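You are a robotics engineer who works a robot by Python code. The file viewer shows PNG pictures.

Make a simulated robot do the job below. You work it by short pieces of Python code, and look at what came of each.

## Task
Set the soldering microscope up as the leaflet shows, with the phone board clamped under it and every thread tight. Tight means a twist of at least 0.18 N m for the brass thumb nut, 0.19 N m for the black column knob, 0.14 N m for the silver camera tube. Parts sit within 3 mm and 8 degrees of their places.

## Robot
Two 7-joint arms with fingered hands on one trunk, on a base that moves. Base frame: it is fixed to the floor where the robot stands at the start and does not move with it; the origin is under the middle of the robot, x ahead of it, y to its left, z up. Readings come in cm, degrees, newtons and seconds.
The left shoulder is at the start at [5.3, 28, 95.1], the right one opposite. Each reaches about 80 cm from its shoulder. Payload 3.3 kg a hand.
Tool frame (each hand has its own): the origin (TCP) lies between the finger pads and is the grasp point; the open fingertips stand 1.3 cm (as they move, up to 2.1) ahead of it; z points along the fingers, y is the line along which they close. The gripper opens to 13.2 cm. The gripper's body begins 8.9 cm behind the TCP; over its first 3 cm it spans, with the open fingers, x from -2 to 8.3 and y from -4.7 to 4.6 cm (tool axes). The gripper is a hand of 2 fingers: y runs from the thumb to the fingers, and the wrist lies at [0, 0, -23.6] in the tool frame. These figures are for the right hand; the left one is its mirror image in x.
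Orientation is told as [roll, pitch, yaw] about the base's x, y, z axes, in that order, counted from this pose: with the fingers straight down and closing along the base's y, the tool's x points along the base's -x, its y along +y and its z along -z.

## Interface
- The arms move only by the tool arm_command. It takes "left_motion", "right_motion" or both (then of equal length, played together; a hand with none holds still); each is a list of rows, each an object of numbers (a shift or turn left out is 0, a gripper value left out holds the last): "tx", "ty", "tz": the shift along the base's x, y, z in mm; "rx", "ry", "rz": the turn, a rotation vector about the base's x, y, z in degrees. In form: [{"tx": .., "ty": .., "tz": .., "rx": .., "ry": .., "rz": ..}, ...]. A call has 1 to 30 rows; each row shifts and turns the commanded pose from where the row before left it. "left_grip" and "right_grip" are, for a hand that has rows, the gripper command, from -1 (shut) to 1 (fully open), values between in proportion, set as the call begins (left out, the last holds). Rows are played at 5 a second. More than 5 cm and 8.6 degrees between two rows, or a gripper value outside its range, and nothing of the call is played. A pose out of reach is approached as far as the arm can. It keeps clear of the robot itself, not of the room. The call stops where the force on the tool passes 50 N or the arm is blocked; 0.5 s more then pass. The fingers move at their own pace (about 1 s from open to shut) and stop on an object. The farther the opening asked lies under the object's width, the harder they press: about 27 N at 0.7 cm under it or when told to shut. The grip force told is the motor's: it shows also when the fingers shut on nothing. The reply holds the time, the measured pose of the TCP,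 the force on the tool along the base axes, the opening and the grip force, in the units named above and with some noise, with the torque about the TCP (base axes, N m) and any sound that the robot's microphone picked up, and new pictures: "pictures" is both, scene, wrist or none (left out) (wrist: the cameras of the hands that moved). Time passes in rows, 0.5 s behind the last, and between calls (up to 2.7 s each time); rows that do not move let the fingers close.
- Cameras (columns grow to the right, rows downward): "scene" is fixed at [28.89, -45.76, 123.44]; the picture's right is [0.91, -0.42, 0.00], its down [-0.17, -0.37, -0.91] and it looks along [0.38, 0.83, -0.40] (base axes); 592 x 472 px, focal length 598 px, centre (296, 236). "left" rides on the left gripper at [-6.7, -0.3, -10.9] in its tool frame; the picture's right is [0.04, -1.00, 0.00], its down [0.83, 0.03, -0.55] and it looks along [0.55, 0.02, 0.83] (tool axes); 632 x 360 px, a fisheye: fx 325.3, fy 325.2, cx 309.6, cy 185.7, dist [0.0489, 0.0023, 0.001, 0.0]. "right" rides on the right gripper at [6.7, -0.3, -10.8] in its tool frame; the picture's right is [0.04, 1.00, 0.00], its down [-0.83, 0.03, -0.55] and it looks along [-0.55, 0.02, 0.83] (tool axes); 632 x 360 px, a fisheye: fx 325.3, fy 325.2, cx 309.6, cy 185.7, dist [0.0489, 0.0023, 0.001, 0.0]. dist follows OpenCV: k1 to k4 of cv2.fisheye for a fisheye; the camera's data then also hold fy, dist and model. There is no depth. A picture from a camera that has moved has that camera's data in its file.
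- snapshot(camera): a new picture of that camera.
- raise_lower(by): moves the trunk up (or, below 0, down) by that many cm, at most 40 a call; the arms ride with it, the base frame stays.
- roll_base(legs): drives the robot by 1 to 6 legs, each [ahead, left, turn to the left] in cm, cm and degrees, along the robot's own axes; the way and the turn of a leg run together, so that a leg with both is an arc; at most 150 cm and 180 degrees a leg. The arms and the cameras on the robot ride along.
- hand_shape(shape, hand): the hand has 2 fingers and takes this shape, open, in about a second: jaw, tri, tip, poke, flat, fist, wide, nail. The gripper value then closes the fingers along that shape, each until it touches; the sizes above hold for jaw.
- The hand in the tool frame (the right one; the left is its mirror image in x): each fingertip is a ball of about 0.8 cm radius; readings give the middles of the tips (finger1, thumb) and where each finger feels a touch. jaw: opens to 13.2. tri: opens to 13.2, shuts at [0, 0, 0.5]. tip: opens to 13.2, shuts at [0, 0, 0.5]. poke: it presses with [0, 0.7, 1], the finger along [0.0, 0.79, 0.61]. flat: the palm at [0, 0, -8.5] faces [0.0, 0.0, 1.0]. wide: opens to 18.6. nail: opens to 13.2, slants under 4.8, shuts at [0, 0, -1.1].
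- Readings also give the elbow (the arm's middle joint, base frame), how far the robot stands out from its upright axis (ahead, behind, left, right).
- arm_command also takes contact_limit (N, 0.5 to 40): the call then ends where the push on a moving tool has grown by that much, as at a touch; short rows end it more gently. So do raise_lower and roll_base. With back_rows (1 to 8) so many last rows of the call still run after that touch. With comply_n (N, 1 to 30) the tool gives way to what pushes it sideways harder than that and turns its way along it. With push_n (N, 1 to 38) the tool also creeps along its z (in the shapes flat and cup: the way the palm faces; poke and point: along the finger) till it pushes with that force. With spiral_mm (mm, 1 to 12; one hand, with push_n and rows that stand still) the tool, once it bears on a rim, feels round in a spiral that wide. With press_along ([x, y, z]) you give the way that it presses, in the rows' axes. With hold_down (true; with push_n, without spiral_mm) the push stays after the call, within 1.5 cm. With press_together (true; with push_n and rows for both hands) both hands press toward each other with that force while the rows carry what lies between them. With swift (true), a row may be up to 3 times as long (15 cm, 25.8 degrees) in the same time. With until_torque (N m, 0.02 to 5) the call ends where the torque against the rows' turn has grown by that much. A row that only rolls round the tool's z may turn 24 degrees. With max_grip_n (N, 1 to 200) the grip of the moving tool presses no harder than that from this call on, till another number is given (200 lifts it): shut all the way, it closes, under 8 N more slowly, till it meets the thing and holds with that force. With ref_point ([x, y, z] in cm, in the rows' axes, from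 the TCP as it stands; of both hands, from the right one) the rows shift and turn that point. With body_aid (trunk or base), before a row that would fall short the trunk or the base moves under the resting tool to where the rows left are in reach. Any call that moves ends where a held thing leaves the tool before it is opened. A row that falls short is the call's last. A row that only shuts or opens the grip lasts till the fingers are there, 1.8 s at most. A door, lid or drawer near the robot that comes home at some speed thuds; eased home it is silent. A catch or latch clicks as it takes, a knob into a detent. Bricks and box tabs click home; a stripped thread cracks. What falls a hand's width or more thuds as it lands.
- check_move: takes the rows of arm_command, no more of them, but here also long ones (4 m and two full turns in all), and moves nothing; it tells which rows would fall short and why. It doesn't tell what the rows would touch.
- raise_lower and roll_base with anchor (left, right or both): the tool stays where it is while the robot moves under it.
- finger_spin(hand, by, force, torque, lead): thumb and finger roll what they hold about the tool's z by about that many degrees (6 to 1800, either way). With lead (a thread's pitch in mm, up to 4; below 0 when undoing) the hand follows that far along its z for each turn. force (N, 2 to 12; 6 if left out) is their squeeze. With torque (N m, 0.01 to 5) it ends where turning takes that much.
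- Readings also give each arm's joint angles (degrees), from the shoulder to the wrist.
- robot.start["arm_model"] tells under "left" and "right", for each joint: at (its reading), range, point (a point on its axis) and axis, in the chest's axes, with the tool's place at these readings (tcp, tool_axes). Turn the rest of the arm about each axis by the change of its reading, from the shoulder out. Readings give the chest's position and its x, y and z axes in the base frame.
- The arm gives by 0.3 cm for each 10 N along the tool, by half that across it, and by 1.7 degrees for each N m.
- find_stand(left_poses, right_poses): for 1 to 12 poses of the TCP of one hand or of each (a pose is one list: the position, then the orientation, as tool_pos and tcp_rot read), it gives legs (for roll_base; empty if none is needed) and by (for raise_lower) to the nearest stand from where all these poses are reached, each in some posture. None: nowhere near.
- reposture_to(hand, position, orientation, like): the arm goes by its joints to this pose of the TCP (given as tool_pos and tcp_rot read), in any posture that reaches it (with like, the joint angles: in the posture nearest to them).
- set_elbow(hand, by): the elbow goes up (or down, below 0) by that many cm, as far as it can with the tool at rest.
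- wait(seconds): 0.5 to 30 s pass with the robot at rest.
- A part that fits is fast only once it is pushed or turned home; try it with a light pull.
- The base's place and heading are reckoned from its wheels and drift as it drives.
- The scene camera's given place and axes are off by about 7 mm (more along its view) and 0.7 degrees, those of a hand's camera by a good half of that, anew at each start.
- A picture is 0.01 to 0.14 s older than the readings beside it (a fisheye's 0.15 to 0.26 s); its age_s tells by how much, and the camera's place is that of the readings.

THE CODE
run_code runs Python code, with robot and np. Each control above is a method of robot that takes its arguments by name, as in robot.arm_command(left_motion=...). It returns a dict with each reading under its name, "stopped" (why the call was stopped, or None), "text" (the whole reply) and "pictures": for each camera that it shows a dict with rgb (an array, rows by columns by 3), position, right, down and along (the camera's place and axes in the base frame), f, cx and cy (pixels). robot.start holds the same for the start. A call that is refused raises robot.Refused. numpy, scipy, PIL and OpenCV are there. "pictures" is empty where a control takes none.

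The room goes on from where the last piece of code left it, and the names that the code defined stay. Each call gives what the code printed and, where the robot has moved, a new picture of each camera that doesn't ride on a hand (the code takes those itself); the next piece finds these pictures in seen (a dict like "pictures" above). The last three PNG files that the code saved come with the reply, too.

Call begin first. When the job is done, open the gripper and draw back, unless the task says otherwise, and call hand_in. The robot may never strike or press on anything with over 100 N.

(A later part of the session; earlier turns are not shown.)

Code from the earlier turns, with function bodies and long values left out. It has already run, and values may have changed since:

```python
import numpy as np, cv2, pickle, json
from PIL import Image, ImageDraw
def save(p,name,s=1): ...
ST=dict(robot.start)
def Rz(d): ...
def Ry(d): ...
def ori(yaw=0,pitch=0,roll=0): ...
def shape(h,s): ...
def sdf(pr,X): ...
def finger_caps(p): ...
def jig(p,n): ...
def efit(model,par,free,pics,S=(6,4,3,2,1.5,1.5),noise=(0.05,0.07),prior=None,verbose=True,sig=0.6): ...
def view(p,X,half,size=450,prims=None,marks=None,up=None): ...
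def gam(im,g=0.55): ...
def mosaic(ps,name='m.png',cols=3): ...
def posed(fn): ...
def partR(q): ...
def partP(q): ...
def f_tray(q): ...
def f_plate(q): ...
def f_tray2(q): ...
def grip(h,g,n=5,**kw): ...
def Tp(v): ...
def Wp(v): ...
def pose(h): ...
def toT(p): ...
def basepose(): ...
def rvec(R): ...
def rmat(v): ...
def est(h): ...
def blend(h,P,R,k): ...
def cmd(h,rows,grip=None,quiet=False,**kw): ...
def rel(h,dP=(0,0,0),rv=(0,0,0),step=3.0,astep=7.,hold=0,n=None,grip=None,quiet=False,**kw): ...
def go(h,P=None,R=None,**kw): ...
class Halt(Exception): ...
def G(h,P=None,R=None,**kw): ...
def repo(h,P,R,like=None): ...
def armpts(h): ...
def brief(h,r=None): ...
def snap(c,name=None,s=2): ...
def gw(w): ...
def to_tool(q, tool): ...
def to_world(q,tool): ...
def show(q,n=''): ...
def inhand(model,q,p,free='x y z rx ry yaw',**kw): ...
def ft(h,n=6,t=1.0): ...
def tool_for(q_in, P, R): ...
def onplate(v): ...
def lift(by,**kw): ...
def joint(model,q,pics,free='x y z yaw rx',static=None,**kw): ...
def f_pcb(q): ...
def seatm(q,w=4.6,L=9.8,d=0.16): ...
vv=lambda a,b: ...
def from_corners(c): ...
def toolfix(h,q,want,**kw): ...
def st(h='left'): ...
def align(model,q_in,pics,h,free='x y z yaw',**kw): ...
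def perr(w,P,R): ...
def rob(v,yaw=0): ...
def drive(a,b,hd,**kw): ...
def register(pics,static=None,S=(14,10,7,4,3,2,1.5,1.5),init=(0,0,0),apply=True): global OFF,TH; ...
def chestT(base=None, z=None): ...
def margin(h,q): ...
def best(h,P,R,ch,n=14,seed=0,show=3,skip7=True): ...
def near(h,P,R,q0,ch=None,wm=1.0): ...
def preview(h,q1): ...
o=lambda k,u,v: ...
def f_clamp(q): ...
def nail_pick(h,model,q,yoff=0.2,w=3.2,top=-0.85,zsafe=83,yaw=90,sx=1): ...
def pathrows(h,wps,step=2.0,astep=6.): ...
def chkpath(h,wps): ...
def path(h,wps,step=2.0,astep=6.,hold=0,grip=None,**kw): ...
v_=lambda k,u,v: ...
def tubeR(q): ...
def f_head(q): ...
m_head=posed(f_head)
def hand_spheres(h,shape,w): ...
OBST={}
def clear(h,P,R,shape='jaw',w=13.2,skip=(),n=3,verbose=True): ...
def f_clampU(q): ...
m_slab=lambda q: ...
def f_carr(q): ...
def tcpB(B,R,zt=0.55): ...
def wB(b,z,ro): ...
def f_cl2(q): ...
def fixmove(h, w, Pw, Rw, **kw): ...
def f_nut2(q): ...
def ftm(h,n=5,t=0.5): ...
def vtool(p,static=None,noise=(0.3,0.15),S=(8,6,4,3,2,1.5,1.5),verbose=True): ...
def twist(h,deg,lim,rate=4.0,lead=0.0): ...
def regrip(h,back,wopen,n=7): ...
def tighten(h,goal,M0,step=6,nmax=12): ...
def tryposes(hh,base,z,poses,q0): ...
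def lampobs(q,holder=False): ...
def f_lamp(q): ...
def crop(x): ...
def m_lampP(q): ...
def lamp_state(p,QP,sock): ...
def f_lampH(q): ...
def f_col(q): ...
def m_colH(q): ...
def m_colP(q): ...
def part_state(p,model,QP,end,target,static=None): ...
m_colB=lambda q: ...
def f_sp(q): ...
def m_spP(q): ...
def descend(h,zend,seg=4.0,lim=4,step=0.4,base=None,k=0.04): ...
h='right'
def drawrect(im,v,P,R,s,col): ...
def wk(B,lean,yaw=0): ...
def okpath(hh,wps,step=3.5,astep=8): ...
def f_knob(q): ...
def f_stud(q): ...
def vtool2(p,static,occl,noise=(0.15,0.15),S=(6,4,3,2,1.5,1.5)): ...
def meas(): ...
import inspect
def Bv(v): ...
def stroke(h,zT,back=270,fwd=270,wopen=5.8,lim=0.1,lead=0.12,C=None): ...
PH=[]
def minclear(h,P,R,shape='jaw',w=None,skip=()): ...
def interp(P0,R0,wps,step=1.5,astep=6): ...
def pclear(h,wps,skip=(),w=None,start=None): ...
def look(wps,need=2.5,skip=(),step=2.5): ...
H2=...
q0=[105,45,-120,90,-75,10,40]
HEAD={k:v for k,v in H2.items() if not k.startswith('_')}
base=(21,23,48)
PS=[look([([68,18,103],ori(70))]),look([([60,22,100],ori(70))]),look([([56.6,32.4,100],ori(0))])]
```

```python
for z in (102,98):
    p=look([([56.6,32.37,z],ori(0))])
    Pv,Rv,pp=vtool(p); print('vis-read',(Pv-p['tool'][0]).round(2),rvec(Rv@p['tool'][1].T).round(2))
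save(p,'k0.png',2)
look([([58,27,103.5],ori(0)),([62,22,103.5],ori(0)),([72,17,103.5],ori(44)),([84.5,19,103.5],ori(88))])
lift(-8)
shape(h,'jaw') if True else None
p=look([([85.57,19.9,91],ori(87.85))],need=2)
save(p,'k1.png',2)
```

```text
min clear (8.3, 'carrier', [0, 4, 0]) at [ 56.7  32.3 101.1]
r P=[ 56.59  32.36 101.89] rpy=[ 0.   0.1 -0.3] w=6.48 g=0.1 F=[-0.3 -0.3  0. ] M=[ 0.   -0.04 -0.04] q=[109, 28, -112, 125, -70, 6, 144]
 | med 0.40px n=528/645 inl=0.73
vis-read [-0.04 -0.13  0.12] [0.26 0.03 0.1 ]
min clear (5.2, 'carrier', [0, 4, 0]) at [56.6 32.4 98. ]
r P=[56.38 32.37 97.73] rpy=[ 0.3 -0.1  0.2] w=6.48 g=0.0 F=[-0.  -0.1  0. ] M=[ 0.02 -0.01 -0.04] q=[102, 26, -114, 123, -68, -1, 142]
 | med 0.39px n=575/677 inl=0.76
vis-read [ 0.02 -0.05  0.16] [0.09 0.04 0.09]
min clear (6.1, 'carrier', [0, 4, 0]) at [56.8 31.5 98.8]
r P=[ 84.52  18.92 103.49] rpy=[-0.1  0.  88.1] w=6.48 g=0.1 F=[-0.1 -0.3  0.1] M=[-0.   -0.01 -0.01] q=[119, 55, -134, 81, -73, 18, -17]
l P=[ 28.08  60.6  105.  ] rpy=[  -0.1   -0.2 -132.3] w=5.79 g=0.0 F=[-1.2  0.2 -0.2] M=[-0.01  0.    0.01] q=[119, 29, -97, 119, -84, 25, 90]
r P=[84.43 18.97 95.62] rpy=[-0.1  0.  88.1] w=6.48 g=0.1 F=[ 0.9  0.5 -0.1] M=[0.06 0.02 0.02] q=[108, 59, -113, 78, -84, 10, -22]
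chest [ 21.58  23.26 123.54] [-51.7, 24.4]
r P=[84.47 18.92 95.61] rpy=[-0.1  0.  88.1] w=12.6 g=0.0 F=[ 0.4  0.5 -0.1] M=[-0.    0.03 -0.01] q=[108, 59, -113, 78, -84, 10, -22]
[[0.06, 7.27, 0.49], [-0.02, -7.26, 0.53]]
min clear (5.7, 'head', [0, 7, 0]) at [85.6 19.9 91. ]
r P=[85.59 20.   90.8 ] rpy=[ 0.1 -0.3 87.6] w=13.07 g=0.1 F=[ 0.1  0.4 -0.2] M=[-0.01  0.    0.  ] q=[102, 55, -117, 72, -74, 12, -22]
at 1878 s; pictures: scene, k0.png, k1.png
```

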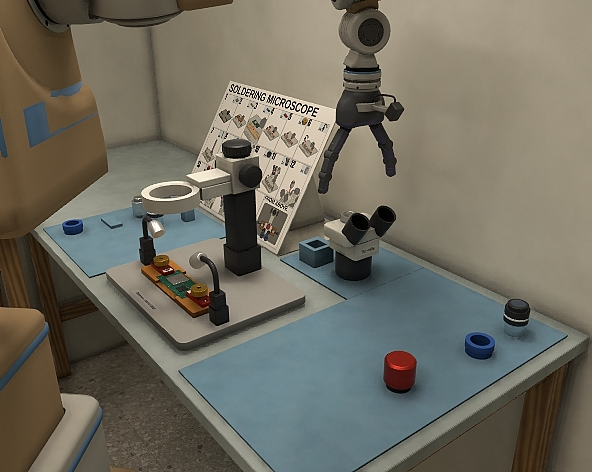

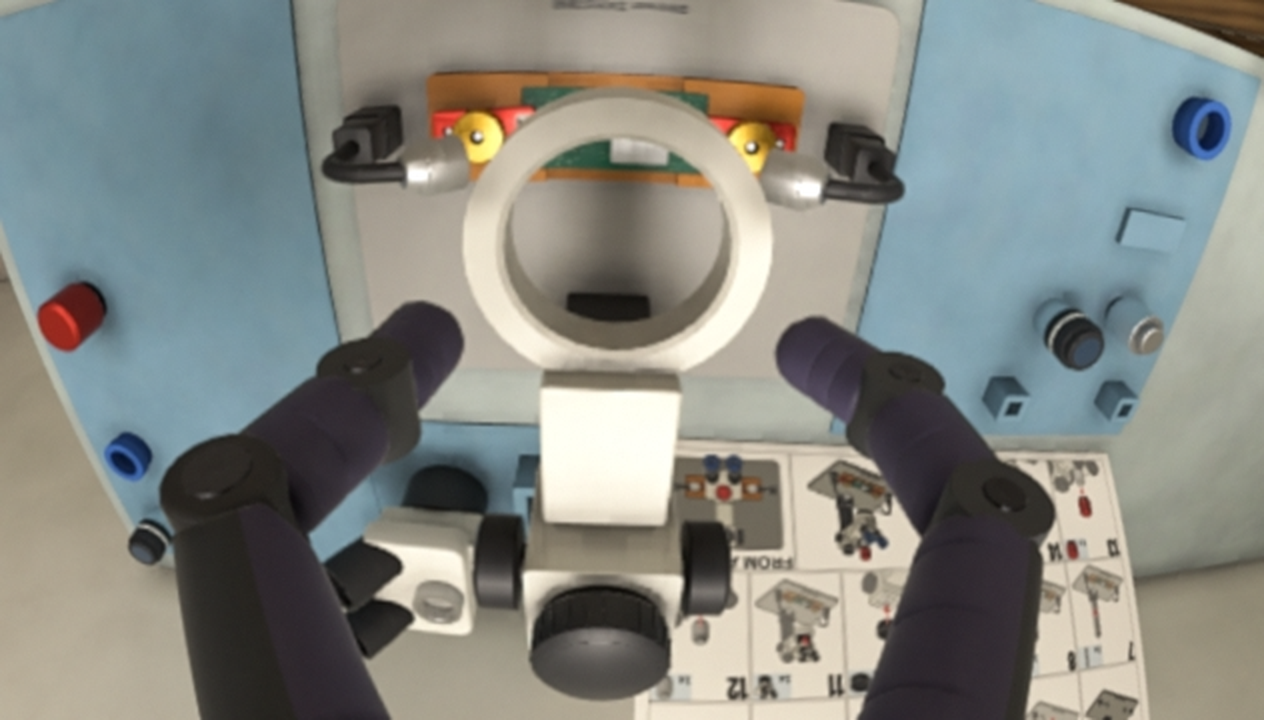

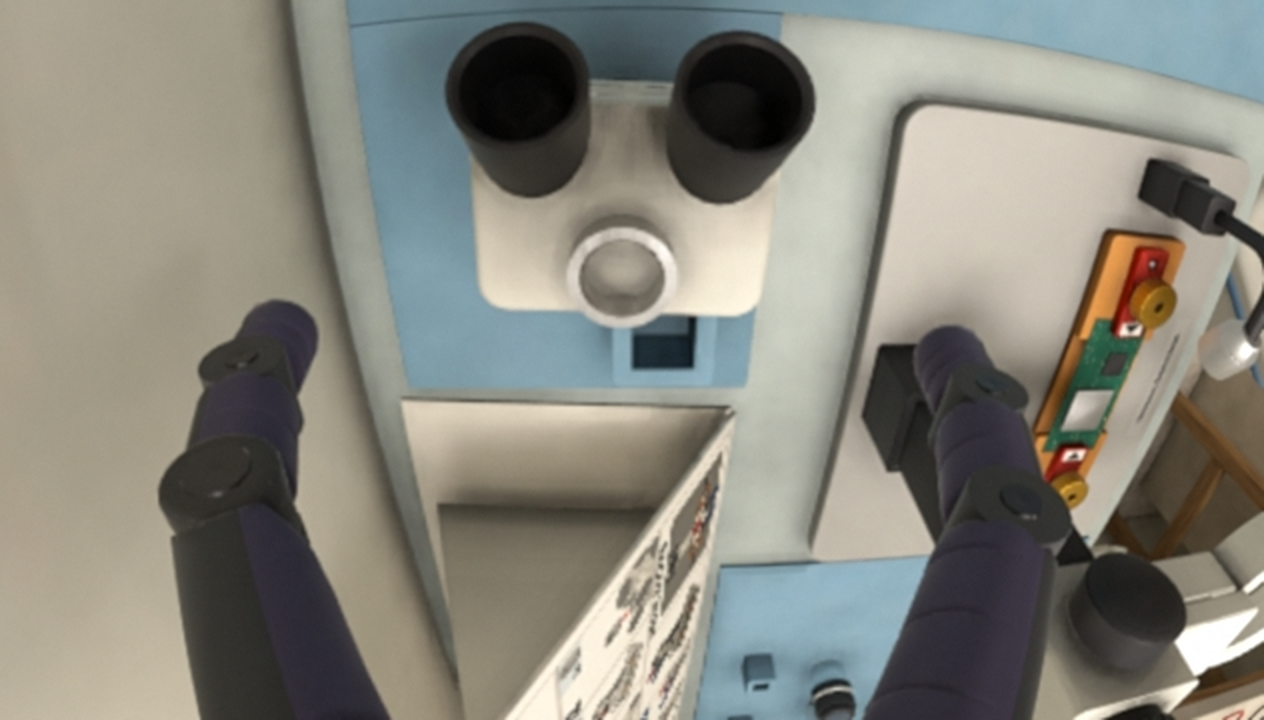

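```python
def hfit(pics,free='x y yaw',q=None,noise=(0.03,0.05)):
    return efit(m_head,dict(q or HEAD),free,pics,S=(10,8,6,4,3,2,1.5,1.5),noise=noise)
HK=hfit([p],'x y z yaw')
grip(h,gw(11.5),4)
def gpt(q,dx,z): return np.r_[partP(q)[:2],72.4]+Rz(q['yaw'])@[dx,0,z]
p2=look([(gpt(HK,-0.5,13),ori(HK['yaw']))],need=0.3,step=1.5)
HK=hfit([p,p2],'x y z yaw')
p3=look([(gpt(HK,-0.5,9.2),ori(HK['yaw']))],need=0.3,step=1.0)
HK=hfit([p,p2,p3],'x y z yaw'); H3=hfit([p3],'x y z yaw')
save(p3,'k1.png',2)
mosaic([view(q,[85.6,19,82],8.5,560,prims=m_head(HK)) for q in HK['_pics']],'k0.png')
```

```text
x=85.458(3) y=20.517(3) z=72.424(3) yaw=87.890(9) | med 0.21px n=202/229 inl=0.79
r P=[85.59 20.01 90.8 ] rpy=[ 0.1 -0.3 87.6] w=11.33 g=0.1 F=[-0.  -0.   0.2] M=[-0.04  0.02 -0.02] q=[102, 55, -117, 72, -74, 12, -22]
min clear (2.4, 'head', [0, -6, 0]) at [85.4 20.  85.4]
r P=[85.45 20.06 85.24] rpy=[ 0.3 -0.1 88.1] w=11.33 g=0.1 F=[ 0.   0.  -0.3] M=[-0.01 -0.05 -0.02] q=[93, 53, -117, 68, -66, 11, -23]
x=85.434(2) y=20.495(2) z=72.446(2) yaw=87.883(6) | med 0.21px n=393/462 inl=0.82
min clear (0.7, 'head', [0, -6, 0]) at [85.4 20.  81.6]
r P=[85.4  20.11 81.64] rpy=[ 0.3 -0.1 88.1] w=11.33 g=0.1 F=[-0.   0.2  0.2] M=[-0.01 -0.04  0.  ] q=[87, 51, -117, 64, -61, 10, -24]
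x=85.440(2) y=20.474(2) z=72.492(2) yaw=87.864(4) | med 0.21px n=568/697 inl=0.81
x=85.453(3) y=20.439(3) z=72.570(3) yaw=87.813(7) | med 0.22px n=178/235 inl=0.81
at 1883 s; pictures: scene, k1.png, k0.png
```

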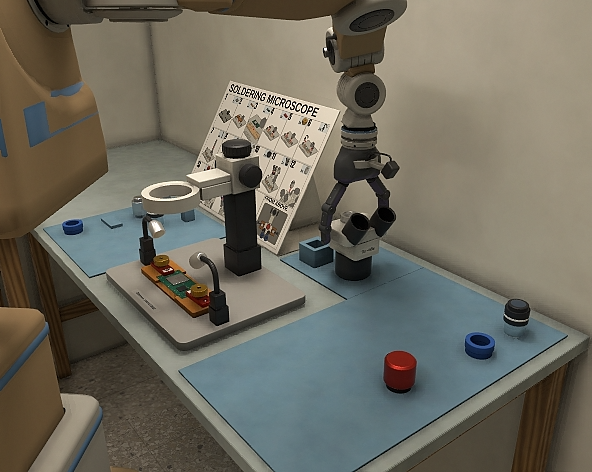

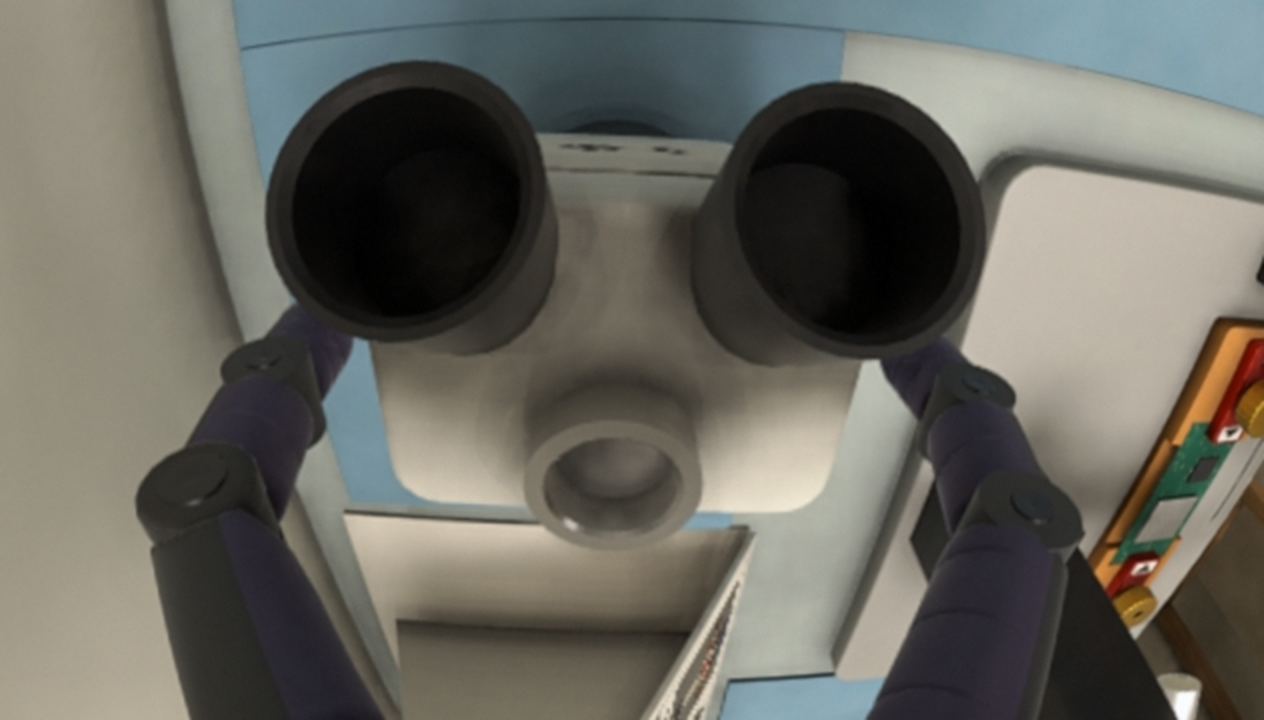

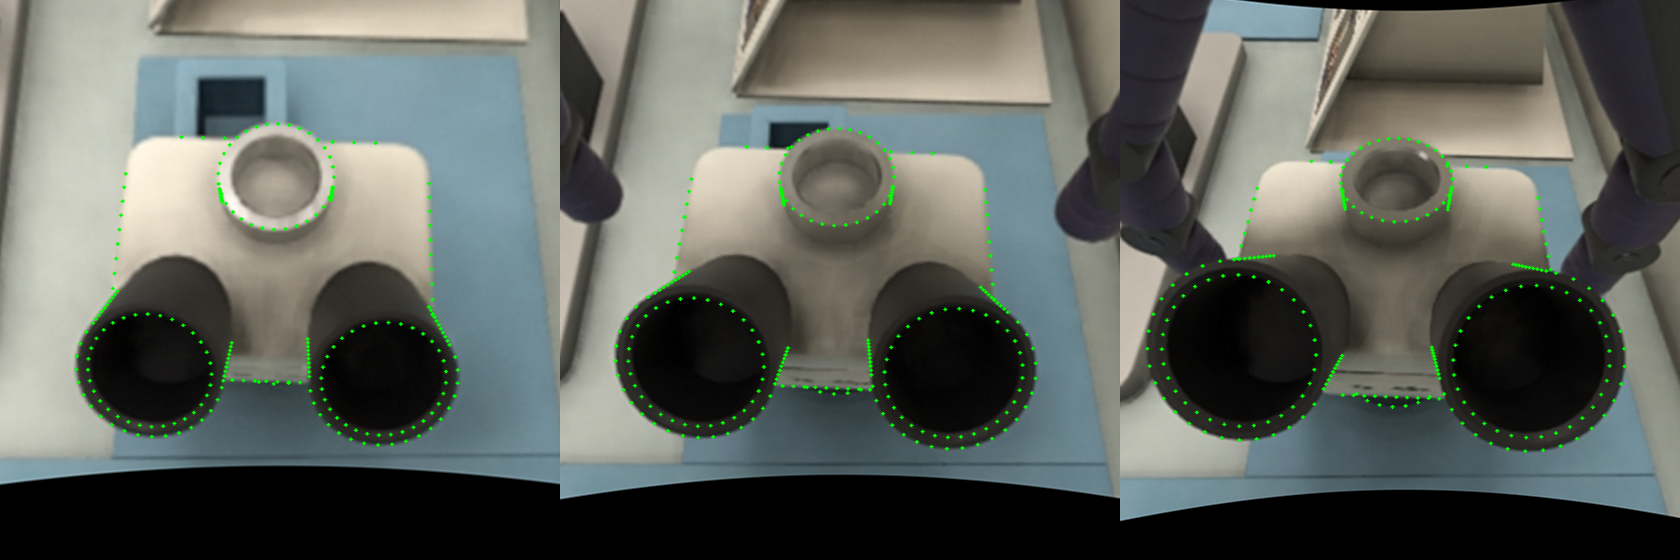

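```python
F0,M0,_=ftm(h,4); print(F0,M0)
QH0=inhand(m_head,to_tool(H3,p3['tool']),p3,S=(6,4,3,2,1.5,1.5))
grip(h,gw(9.7),4); grip(h,-1,6,max_grip_n=200)
p=snap(h); QH=inhand(m_head,QH0,p,S=(6,4,3,2,1.5,1.5))
rel(h,[0,0,0.8],n=4,hold=3)
F,M,_=ftm(h,4); print((F-F0).round(2),(M-M0).round(3))
p=snap(h); QH1=inhand(m_head,QH,p,S=(10,8,6,4,3,2,1.5,1.5)); save(p,'k1.png',2)
```

```text
[ 0.17 -0.06 -0.1 ] [0.   0.   0.01]
x=-0.448(1) y=-0.059(2) z=9.059(1) rx=-0.044(12) ry=-0.025(6) yaw=0.011(4) | med 0.23px n=179/235 inl=0.82
  world [85.47 20.47 72.56] rx,ry,yaw [-0.02 -0.18 87.79]
r P=[85.41 20.11 81.65] rpy=[ 0.3 -0.1 88.1] w=9.62 g=0.1 F=[-0. -0. -0.] M=[0.   0.02 0.  ] q=[87, 51, -117, 64, -61, 10, -24]
r P=[85.41 20.11 81.66] rpy=[ 0.3 -0.1 88.1] w=8.52 g=27.7 F=[-0.2  0.1  0.2] M=[-0.02  0.   -0.03] q=[87, 51, -117, 65, -61, 10, -24] | right_touch: [[-0.01, 4.79, 0.53], [-0.02, -4.92, 0.41]]
x=-0.439(1) y=-0.066(3) z=9.083(1) rx=-0.147(15) ry=0.009(6) yaw=0.042(5) | med 0.22px n=165/222 inl=0.78
  world [85.46 20.49 72.56] rx,ry,yaw [-0.02 -0.19 87.87]
r P=[85.41 20.03 82.12] rpy=[ 0.4 -0.1 88. ] w=8.51 g=27.1 F=[ 0.  -0.2 -9.4] M=[-0.   -0.01 -0.03] q=[88, 52, -117, 66, -62, 10, -24] | right_touch: [[0.08, 4.75, 0.46], [-0.04, -4.91, 0.33]]
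[-0.16  0.15 -9.13] [-0.02 -0.    0.01]
x=-0.504(1) y=-0.069(3) z=9.145(1) rx=-0.092(15) ry=-0.415(6) yaw=0.016(5) | med 0.25px n=170/221 inl=0.80
  world [85.48 20.53 73.12] rx,ry,yaw [ 0.42 -0.09 87.85]
at 1892 s; pictures: scene, k1.png
```

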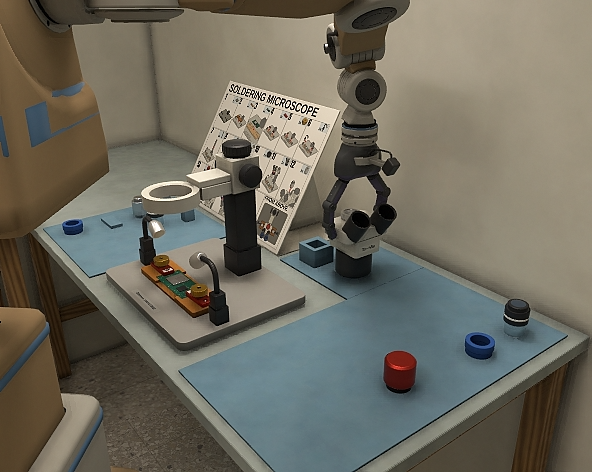

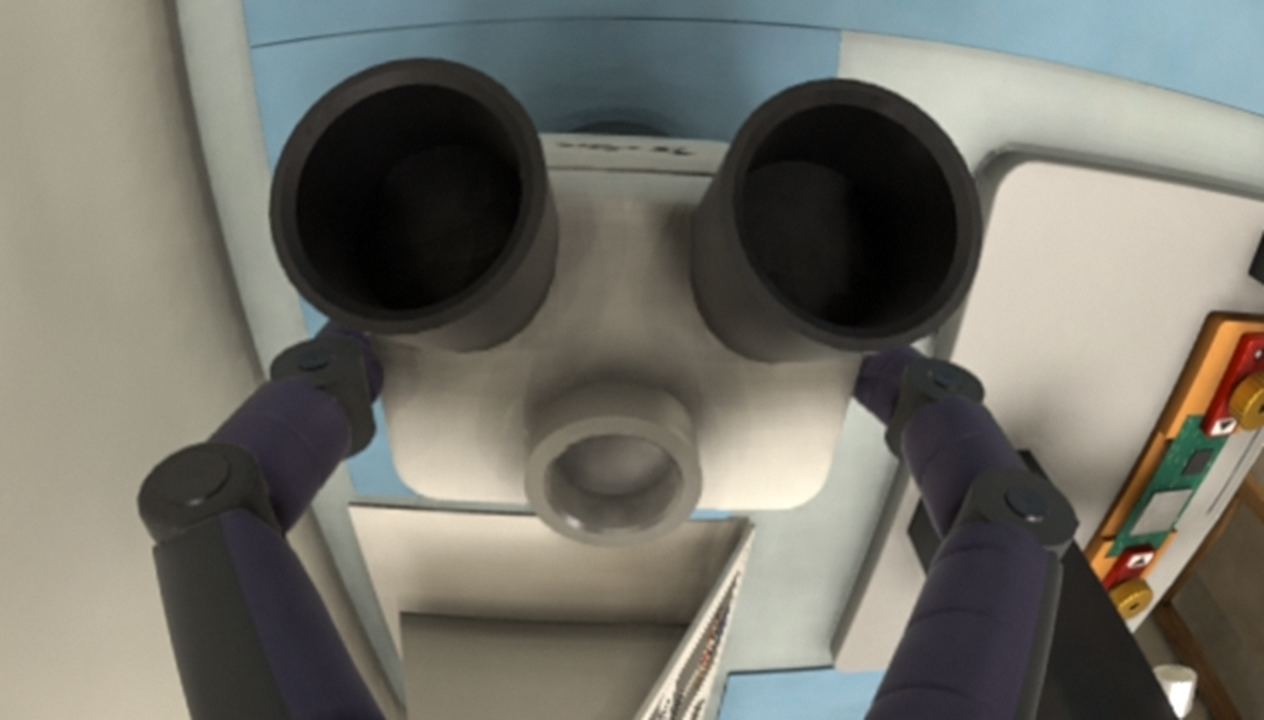

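```python
def hin(q,S=(8,6,4,3,2,1.5,1.5)):
    p=snap(h); return inhand(m_head,q,p,S=S),p
for i in range(2):
    robot.wait(seconds=4); QH1,p=hin(QH1)
rel(h,[0,0,1.5],n=4,hold=2); QH1,p=hin(QH1)
```

```text
x=-0.505(1) y=-0.068(3) z=9.146(1) rx=-0.088(16) ry=-0.421(6) yaw=0.028(5) | med 0.26px n=169/221 inl=0.77
  world [85.5  20.52 73.06] rx,ry,yaw [ 0.43 -0.07 87.87]
x=-0.503(1) y=-0.078(3) z=9.144(1) rx=-0.144(16) ry=-0.415(6) yaw=0.022(5) | med 0.28px n=167/221 inl=0.80
  world [85.52 20.51 73.02] rx,ry,yaw [ 0.42 -0.12 87.87]
r P=[85.62 20.08 84.37] rpy=[-0.2 -0.4 87.9] w=1.19 g=27.3 F=[ 3.2 -0.8  8. ] M=[ 0.03 -0.15 -0.01] q=[91, 53, -116, 68, -65, 10, -24]
x=-0.470(3) y=0.101(6) z=8.935(2) rx=0.794(35) ry=-0.620(15) yaw=0.812(16) | med 0.44px n=45/205 inl=0.62
  world [85.61 20.6  75.46] rx,ry,yaw [ 0.95  0.26 88.52]
at 1902 s; pictures: scene
```

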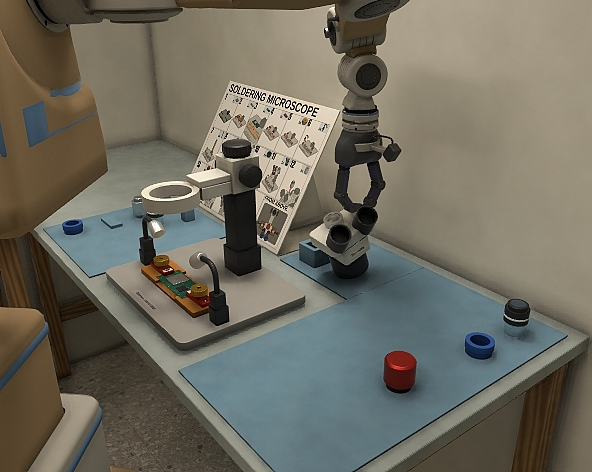

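```python
save(p,'k1.png',2)
print(ST['text'][:1500])
sc=snap('scene')
im=Image.fromarray(sc['rgb'][150:310,280:440]).resize((960,960),Image.BICUBIC); im.save('k0.png')
```

```text
time_s: 1901.6
left_tool_pos: [13.52, 65.47, 104.84]
left_tcp_rot: [-0.1, -0.3, -118.8]
left_contact_force: [0.5, 0.1, 0.4]
left_mean force: [-0.23, -0.34, -0.13]
left_ft_torque: [0.02, -0.01, 0.02]
left_gripper_width: 5.79
left_grasp_force: 0.1
left_shape: jaw
left_fingertips: [[-0.06, 3.7, 0.51], [0.02, -3.8, 0.58]]
left_joint angles: [118.8, 29.1, -97.6, 119.3, -83.4, 24.2, 89.8]
left_elbow: [-6.87, 68.94, 136.02]
right_tool_pos: [78.85, 39.4, 84.37]
right_tcp_rot: [-0.2, -0.4, 101.4]
right_contact_force: [4.4, 0.7, 11.8]
right_mean force: [3.28, -0.06, 8.01]
right_ft_torque: [0.06, -0.14, -0.01]
right_gripper_width: 1.19
right_grasp_force: 27.3
right_shape: jaw
right_fingertips: [[-0.03, -0.58, -0.7], [-0.07, -1.57, 0.4]]
right_joint angles: [91.4, 53.2, -116.4, 67.7, -65.2, 9.8, -23.5]
right_elbow: [69.23, 22.41, 122.91]
right joints allow a turn about the tool's z of: [210.0, -160.0]
trunk travel left (down, up): [-51.7, 24.4]
robot x, y, heading: [14.99, 27.37, 61.6]
stands out: [45.9, 31.2, 45.6, 56.8]
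chest position: [15.63, 27.58, 123.83]
chest axes: [[0.4784, 0.8779, -0.0188], [-0.8781, 0.4785, 0.0007], [0.0096, 0.0162, 0.9998]]
at 1902 s; pictures: k1.png, k0.png
```

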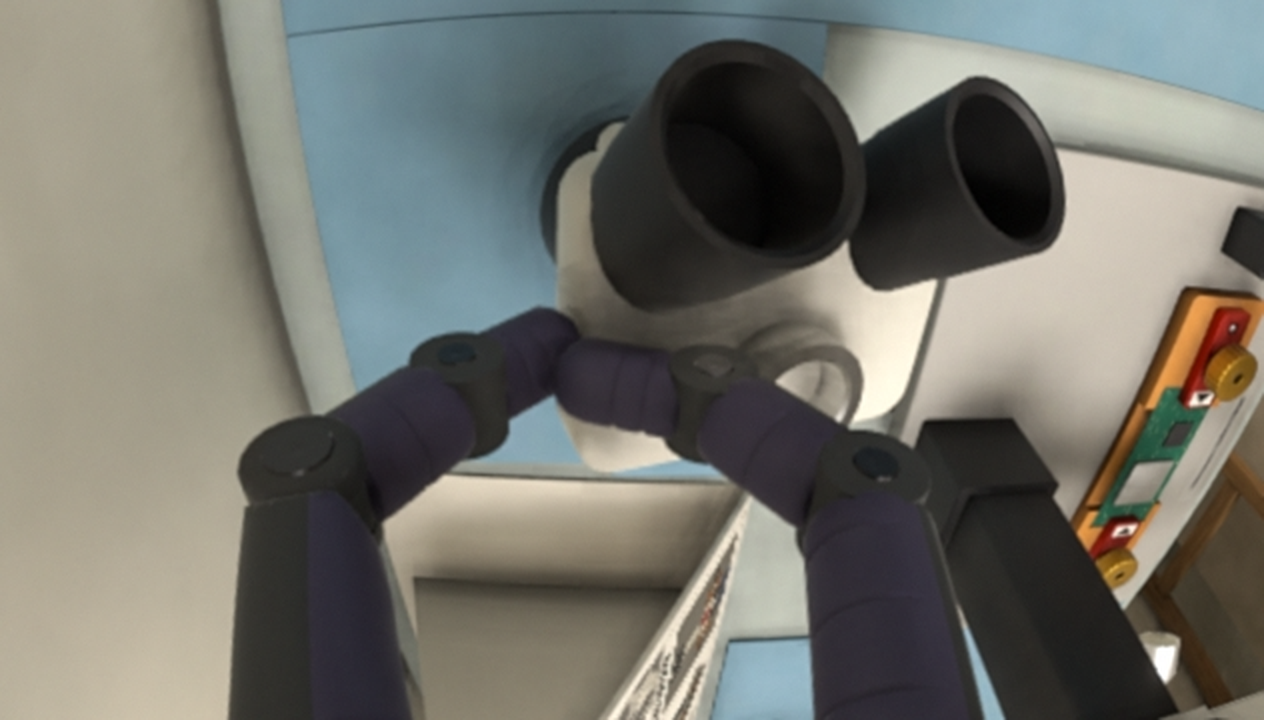

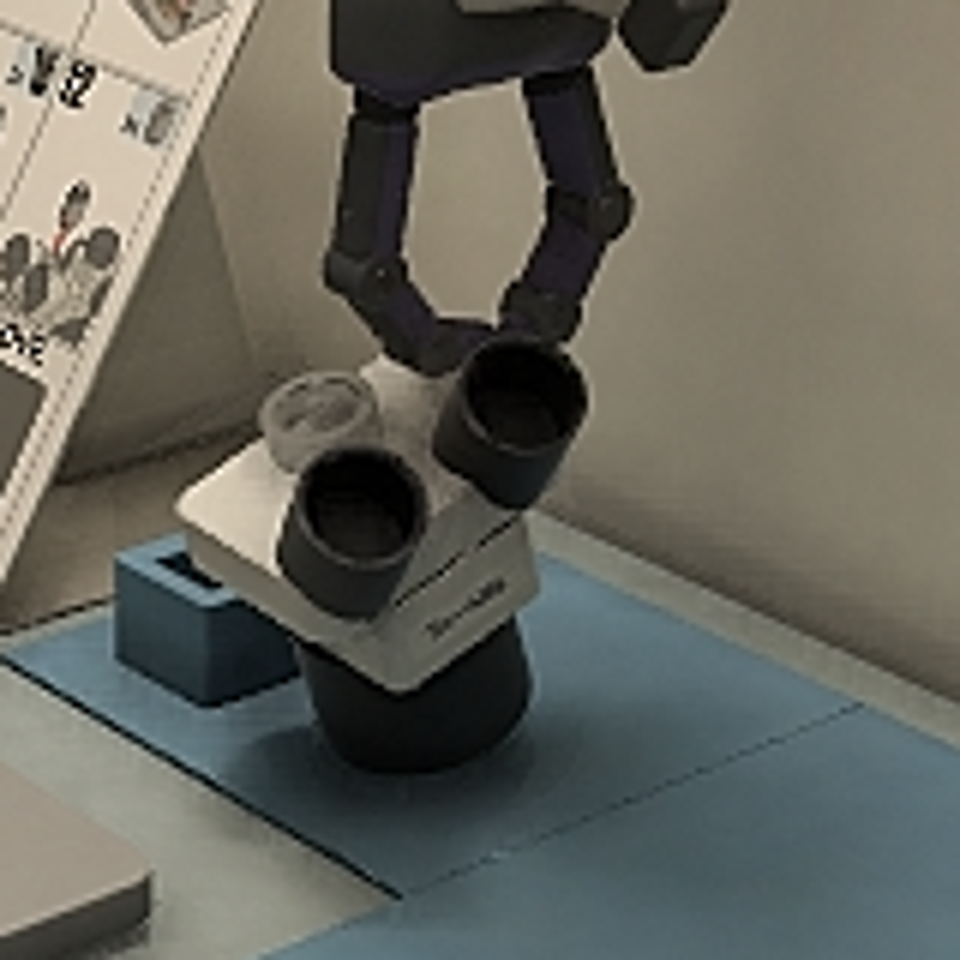

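```python
best_=None
for th in (18,23,28,33):
    D=Ry(-th); piv=np.array([85.45-3.25,20.47,72.45])
    P0=piv+D@(np.array([85.45,20.47,72.45])-piv)
    q=dict(HEAD,x=P0[0],y=P0[1],z=P0[2],ry=-th,rx=0,yaw=87.8)
    o=efit(m_head,q,'x y z rx ry yaw',[p],S=(24,18,14,10,8,6,4,3,2,1.5,1.5),noise=None)
    globals()['o%d'%th]=o
mosaic([view(p,[82,19,80],10,500,prims=m_head(globals()['o%d'%th])) for th in (18,23,28,33)],'k0.png')
```

```text
x=85.895(2) y=20.945(3) z=74.403(2) rx=3.454(14) ry=-20.913(12) yaw=85.872(9) | med 0.52px n=115/214 inl=0.58
x=85.309(1) y=20.785(2) z=73.498(2) rx=1.737(10) ry=-20.309(8) yaw=87.175(7) | med 0.18px n=139/216 inl=0.83
x=85.232(2) y=20.868(3) z=72.799(3) rx=-1.879(17) ry=-37.596(15) yaw=90.158(20) | med 0.47px n=83/259 inl=0.60
x=84.956(3) y=20.840(2) z=72.508(3) rx=-2.551(14) ry=-36.047(14) yaw=88.806(20) | med 0.44px n=80/260 inl=0.71
at 1902 s; pictures: k0.png
```

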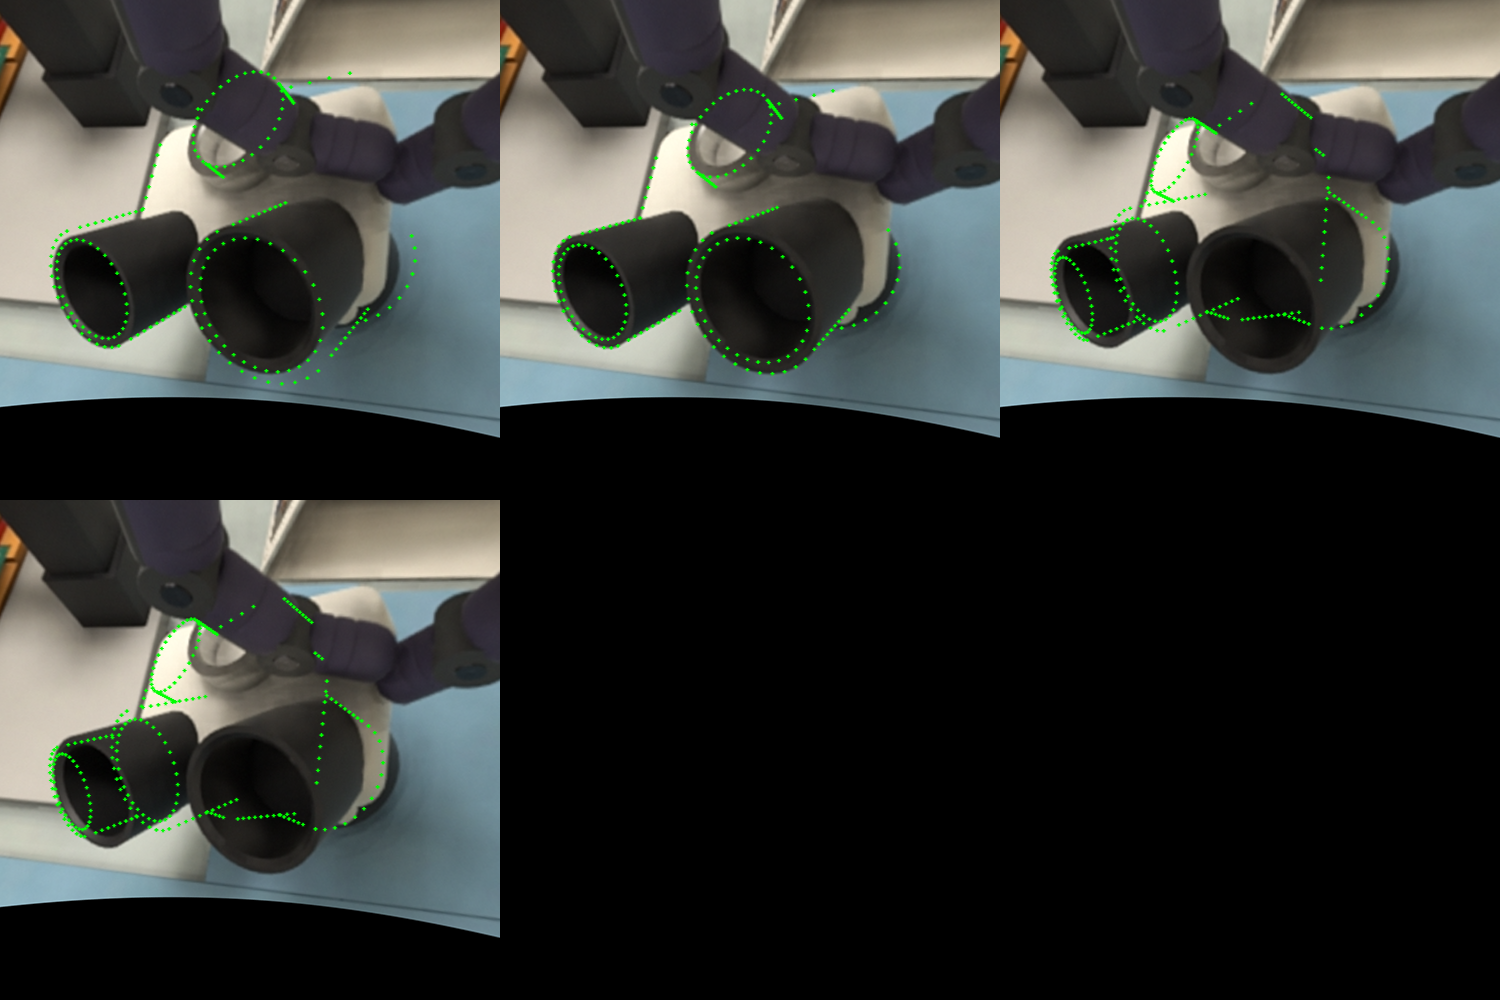

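```python
HT=o23; piv=np.array([82.26,20.8,72.4]); cor=np.array([4.2,0,11.85])
def arcd(t0,t1): return Ry(t1)@cor-Ry(t0)@cor
print(arcd(0,20.3))
r=rel(h,arcd(0,3)+[0,0,0.1],n=4,hold=2); 
p=snap(h); save(p,'k1.png',2)
def tfit(p,q,dth):
    D=Ry(dth); P0=piv+D@(partP(q)-piv)
    q=dict({k:v for k,v in q.items() if not k.startswith('_')},x=P0[0],y=P0[1],z=P0[2],ry=q['ry']+dth)
    return efit(m_head,q,'x y z rx ry yaw',[p],S=(18,14,10,8,6,4,3,2,1.5,1.5),noise=None)
HT=tfit(p,HT,3); print(ST['right_fingertips'],ST.get('right_touch'))
```

```text
[ 3.85  0.   -2.19]
r P=[86.26 20.12 84.3 ] rpy=[-0.4 -0.3 87.8] w=0.8 g=26.8 F=[ 5.5 -0.6 11. ] M=[ 0.03 -0.16 -0.03] q=[91, 52, -117, 65, -65, 11, -25]
x=85.296(2) y=20.763(2) z=73.232(2) rx=1.476(13) ry=-15.574(10) yaw=87.286(7) | med 0.19px n=130/211 inl=0.85
[[-0.04, -0.92, -0.47], [0.07, -1.78, 0.44]] [[0.0, 4.69, 0.51], [0.03, -4.9, 0.39]]
at 1903 s; pictures: scene, k1.png
```

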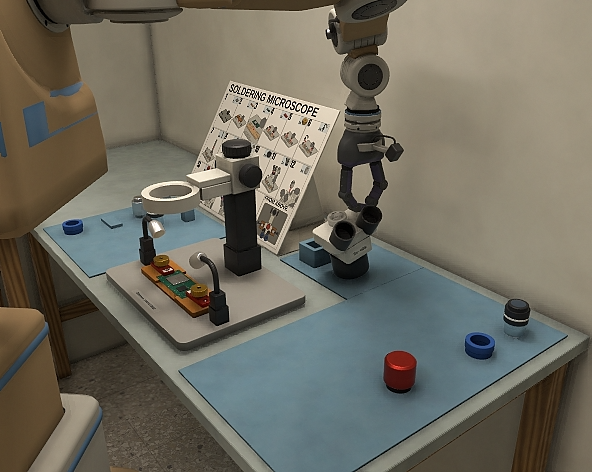

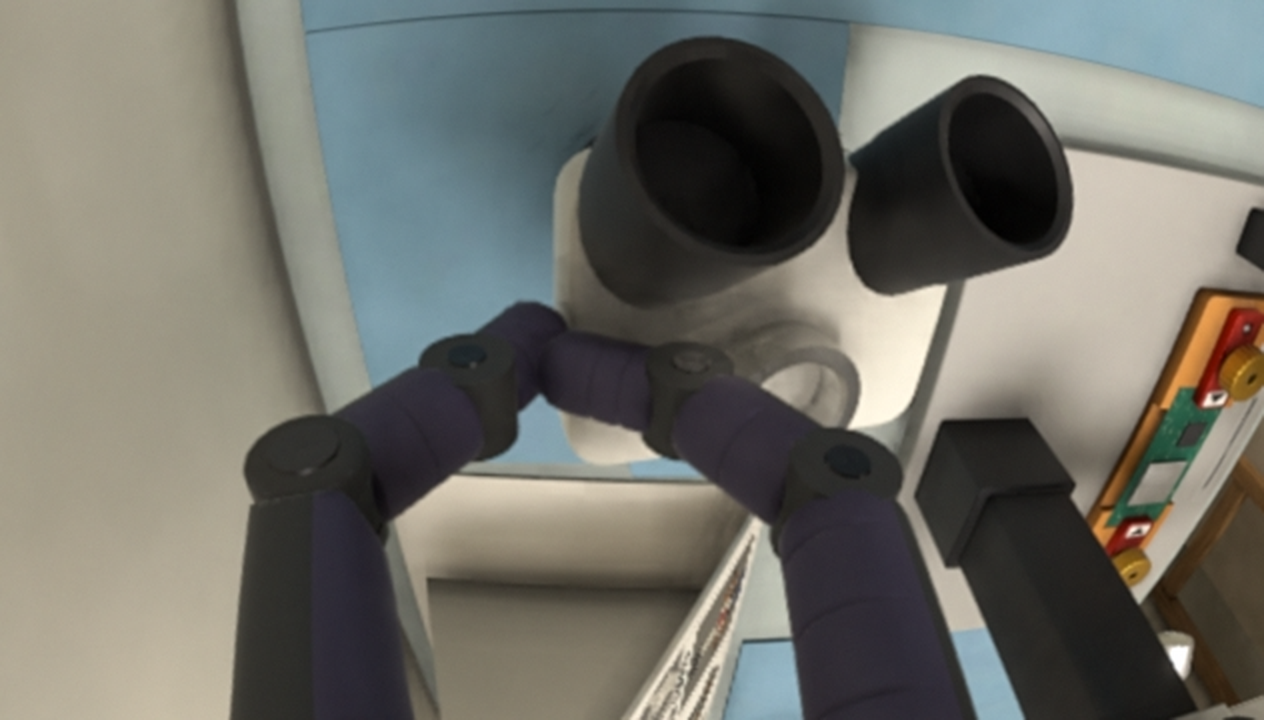

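```python
t=4.7
for i in range(3):
    r=rel(h,arcd(t,t+3.2)+[0,0,0.15],n=4,hold=2)
    p=snap(h); HT=tfit(p,HT,3.5); t=20.3+HT['ry']; print(ST['right_fingertips'])
    if HT['ry']>-3: break
save(p,'k1.png',2)
```

```text
r P=[86.75 20.23 84.03] rpy=[-0.1 -0.2 87.9] w=0.75 g=26.8 F=[3.7 0.4 5.2] M=[ 0.03 -0.08  0.  ] q=[90, 51, -117, 62, -64, 12, -26]
x=85.195(2) y=20.701(3) z=73.111(2) rx=1.133(13) ry=-11.967(10) yaw=87.363(7) | med 0.17px n=129/215 inl=0.84
[[-0.04, -0.92, -0.47], [0.07, -1.78, 0.44]]
r P=[87.58 20.2  83.65] rpy=[-0.1 -0.2 87.9] w=0.48 g=4.6 F=[3.9 0.4 4.2] M=[ 0.04 -0.06  0.02] q=[90, 49, -118, 58, -64, 14, -28] | right_touch: [[-0.36, -0.79, 0.65], [-0.05, -1.01, 0.78]]
x=84.446(2) y=20.638(2) z=72.684(1) rx=0.674(11) ry=-5.981(10) yaw=88.979(6) | med 0.19px n=143/219 inl=0.85
[[0.03, -0.39, 0.01], [-0.09, -1.43, 0.41]]
r P=[87.74 20.16 83.57] rpy=[-0.  -0.2 88. ] w=0.15 g=9.9 F=[0.7 0.2 1.2] M=[ 0.01 -0.04  0.02] q=[89, 48, -118, 55, -64, 16, -29] STOP:stopped in row 5 (right hand): the held thing left the tool; the commanded pose is now the measured one | stopped in row 5 (right hand): the held thing left the tool; the commanded pose is now the measured one
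x=84.374(2) y=20.545(2) z=72.481(1) rx=-0.153(11) ry=-0.076(11) yaw=88.384(6) | med 0.20px n=145/224 inl=0.87
[[-0.02, -0.19, 0.21], [-0.02, -1.21, 0.42]]
at 1908 s; pictures: scene, k1.png
```

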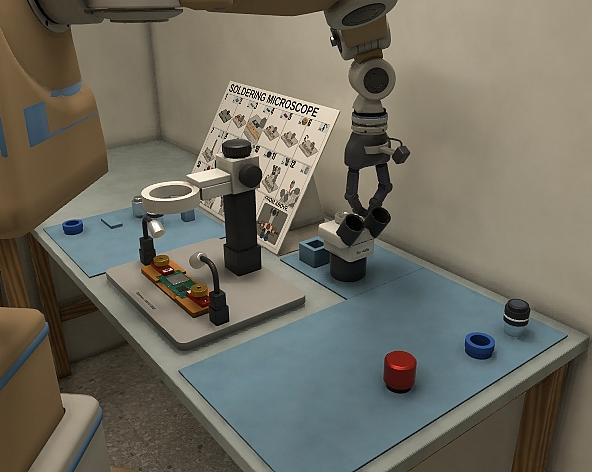

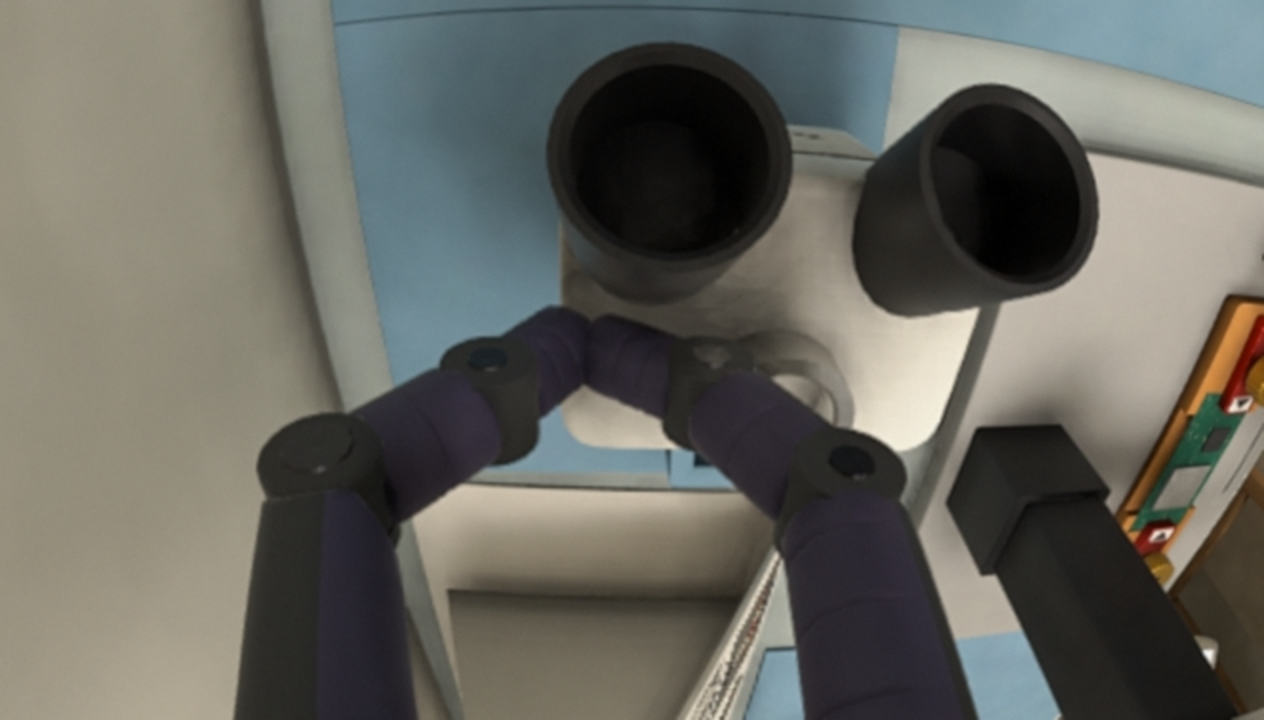

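```python
rel(h,[0,0,3],n=4); rel(h,[-2,0,4],n=3,hold=1)
grip(h,1,6)
p=snap(h); HK=hfit([p],'x y z yaw',q=dict(HEAD,x=84.37,y=20.55,yaw=88.4))
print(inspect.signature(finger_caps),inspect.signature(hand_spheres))
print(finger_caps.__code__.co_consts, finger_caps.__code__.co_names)
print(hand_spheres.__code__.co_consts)
```

```text
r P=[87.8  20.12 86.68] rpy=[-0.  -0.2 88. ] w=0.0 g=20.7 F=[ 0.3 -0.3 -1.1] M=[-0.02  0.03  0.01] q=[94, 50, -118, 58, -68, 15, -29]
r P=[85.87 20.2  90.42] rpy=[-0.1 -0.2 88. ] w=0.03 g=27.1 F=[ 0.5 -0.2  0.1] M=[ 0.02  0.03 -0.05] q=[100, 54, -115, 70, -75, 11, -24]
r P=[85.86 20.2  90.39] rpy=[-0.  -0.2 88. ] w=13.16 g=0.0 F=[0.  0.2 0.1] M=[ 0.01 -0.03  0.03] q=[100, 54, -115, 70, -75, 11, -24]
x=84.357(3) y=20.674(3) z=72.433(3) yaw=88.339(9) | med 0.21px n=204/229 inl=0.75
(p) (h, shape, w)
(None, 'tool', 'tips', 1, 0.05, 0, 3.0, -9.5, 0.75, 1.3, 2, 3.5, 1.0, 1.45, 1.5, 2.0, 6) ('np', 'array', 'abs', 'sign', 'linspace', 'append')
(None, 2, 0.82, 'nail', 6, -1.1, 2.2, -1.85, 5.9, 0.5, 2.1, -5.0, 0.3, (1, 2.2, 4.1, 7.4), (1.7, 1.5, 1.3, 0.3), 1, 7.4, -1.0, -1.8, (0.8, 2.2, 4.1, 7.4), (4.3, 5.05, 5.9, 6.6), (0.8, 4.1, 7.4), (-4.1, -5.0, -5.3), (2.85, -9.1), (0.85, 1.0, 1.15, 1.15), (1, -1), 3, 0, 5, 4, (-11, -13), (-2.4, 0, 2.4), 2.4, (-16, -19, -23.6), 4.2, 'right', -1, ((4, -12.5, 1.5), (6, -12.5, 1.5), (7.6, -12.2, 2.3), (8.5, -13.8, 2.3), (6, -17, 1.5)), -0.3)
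at 1913 s; pictures: scene
```

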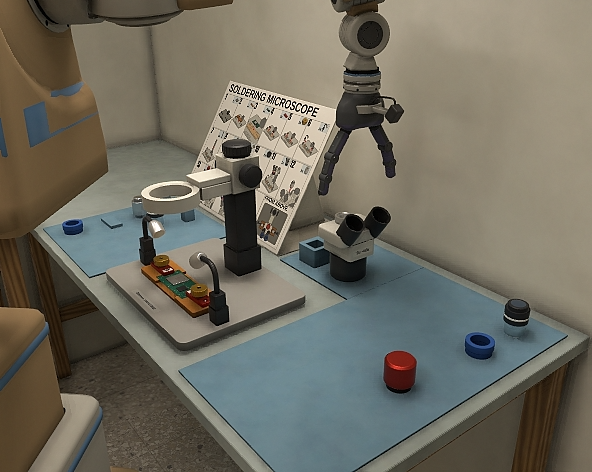

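```python
HK0={k:v for k,v in HK.items() if not k.startswith('_')}
OBST['head']=m_head(dict(HK0,z=72.45))
grip(h,gw(12),4)
for z in (9,8,6.7): clear(h,gpt(HK,-0.35,z),ori(HK['yaw']),'jaw',12)
p2=look([(gpt(HK,-0.35,17),ori(HK['yaw'])),(gpt(HK,-0.35,11),ori(HK['yaw']))],need=0.3,step=1.5)
HK=hfit([p2],'x y z yaw',q=HK0)
r=go(h,gpt(HK,-0.35,6.85),ori(HK['yaw']),step=0.5,hold=3,contact_limit=3)
p3=snap(h); H3=hfit([p3],'x y z yaw',q=HK0); save(p3,'k1.png',2)
QH0=inhand(m_head,to_tool(H3,p3['tool']),p3,S=(6,4,3,2,1.5,1.5))
```

```text
r P=[85.86 20.2  90.39] rpy=[-0.  -0.2 88. ] w=11.9 g=0.1 F=[-0.1 -0.2  0.1] M=[ 0.   -0.04  0.02] q=[100, 54, -115, 70, -75, 11, -24]
clear [84.3 20.3 81.4] [(1.2, 'head', [0, -7, 0]), (7.5, 'colholder', [0, 7, 0]), (7.6, 'slab', [0, 7, 0])]
clear [84.3 20.3 80.4] [(1.2, 'head', [0, -7, 0]), (6.7, 'mat', [0, 7, 0]), (6.8, 'slab', [0, 7, 0])]
clear [84.3 20.3 79.1] [(1.1, 'head', [0, -7, -3]), (5.4, 'mat', [0, 7, 0]), (5.8, 'slab', [0, 7, 0])]
min clear (1.3, 'head', [0, -7, 0]) at [84.3 20.3 83.4]
r P=[84.27 20.34 83.46] rpy=[ 0.1 -0.1 88.5] w=11.9 g=0.1 F=[ 0.3 -0.1 -0.4] M=[ 0.01  0.04 -0.05] q=[89, 54, -114, 71, -65, 7, -22]
x=84.372(3) y=20.673(3) z=72.556(3) yaw=88.335(7) | med 0.25px n=191/235 inl=0.84
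r P=[84.29 20.4  79.21] rpy=[ 0.1 -0.1 88.5] w=11.9 g=0.0 F=[ 0.2 -0.3  0.1] M=[0.02 0.01 0.  ] q=[83, 50, -115, 65, -59, 8, -23]
x=84.389(3) y=20.710(3) z=72.573(3) yaw=88.347(7) | med 0.28px n=166/228 inl=0.80
x=-0.328(1) y=-0.054(2) z=6.675(1) rx=-0.245(9) ry=-0.173(5) yaw=0.046(4) | med 0.26px n=163/228 inl=0.83
  world [84.41 20.69 72.57] rx,ry,yaw [ 0.09 -0.3  88.35]
at 1918 s; pictures: scene, k1.png
```

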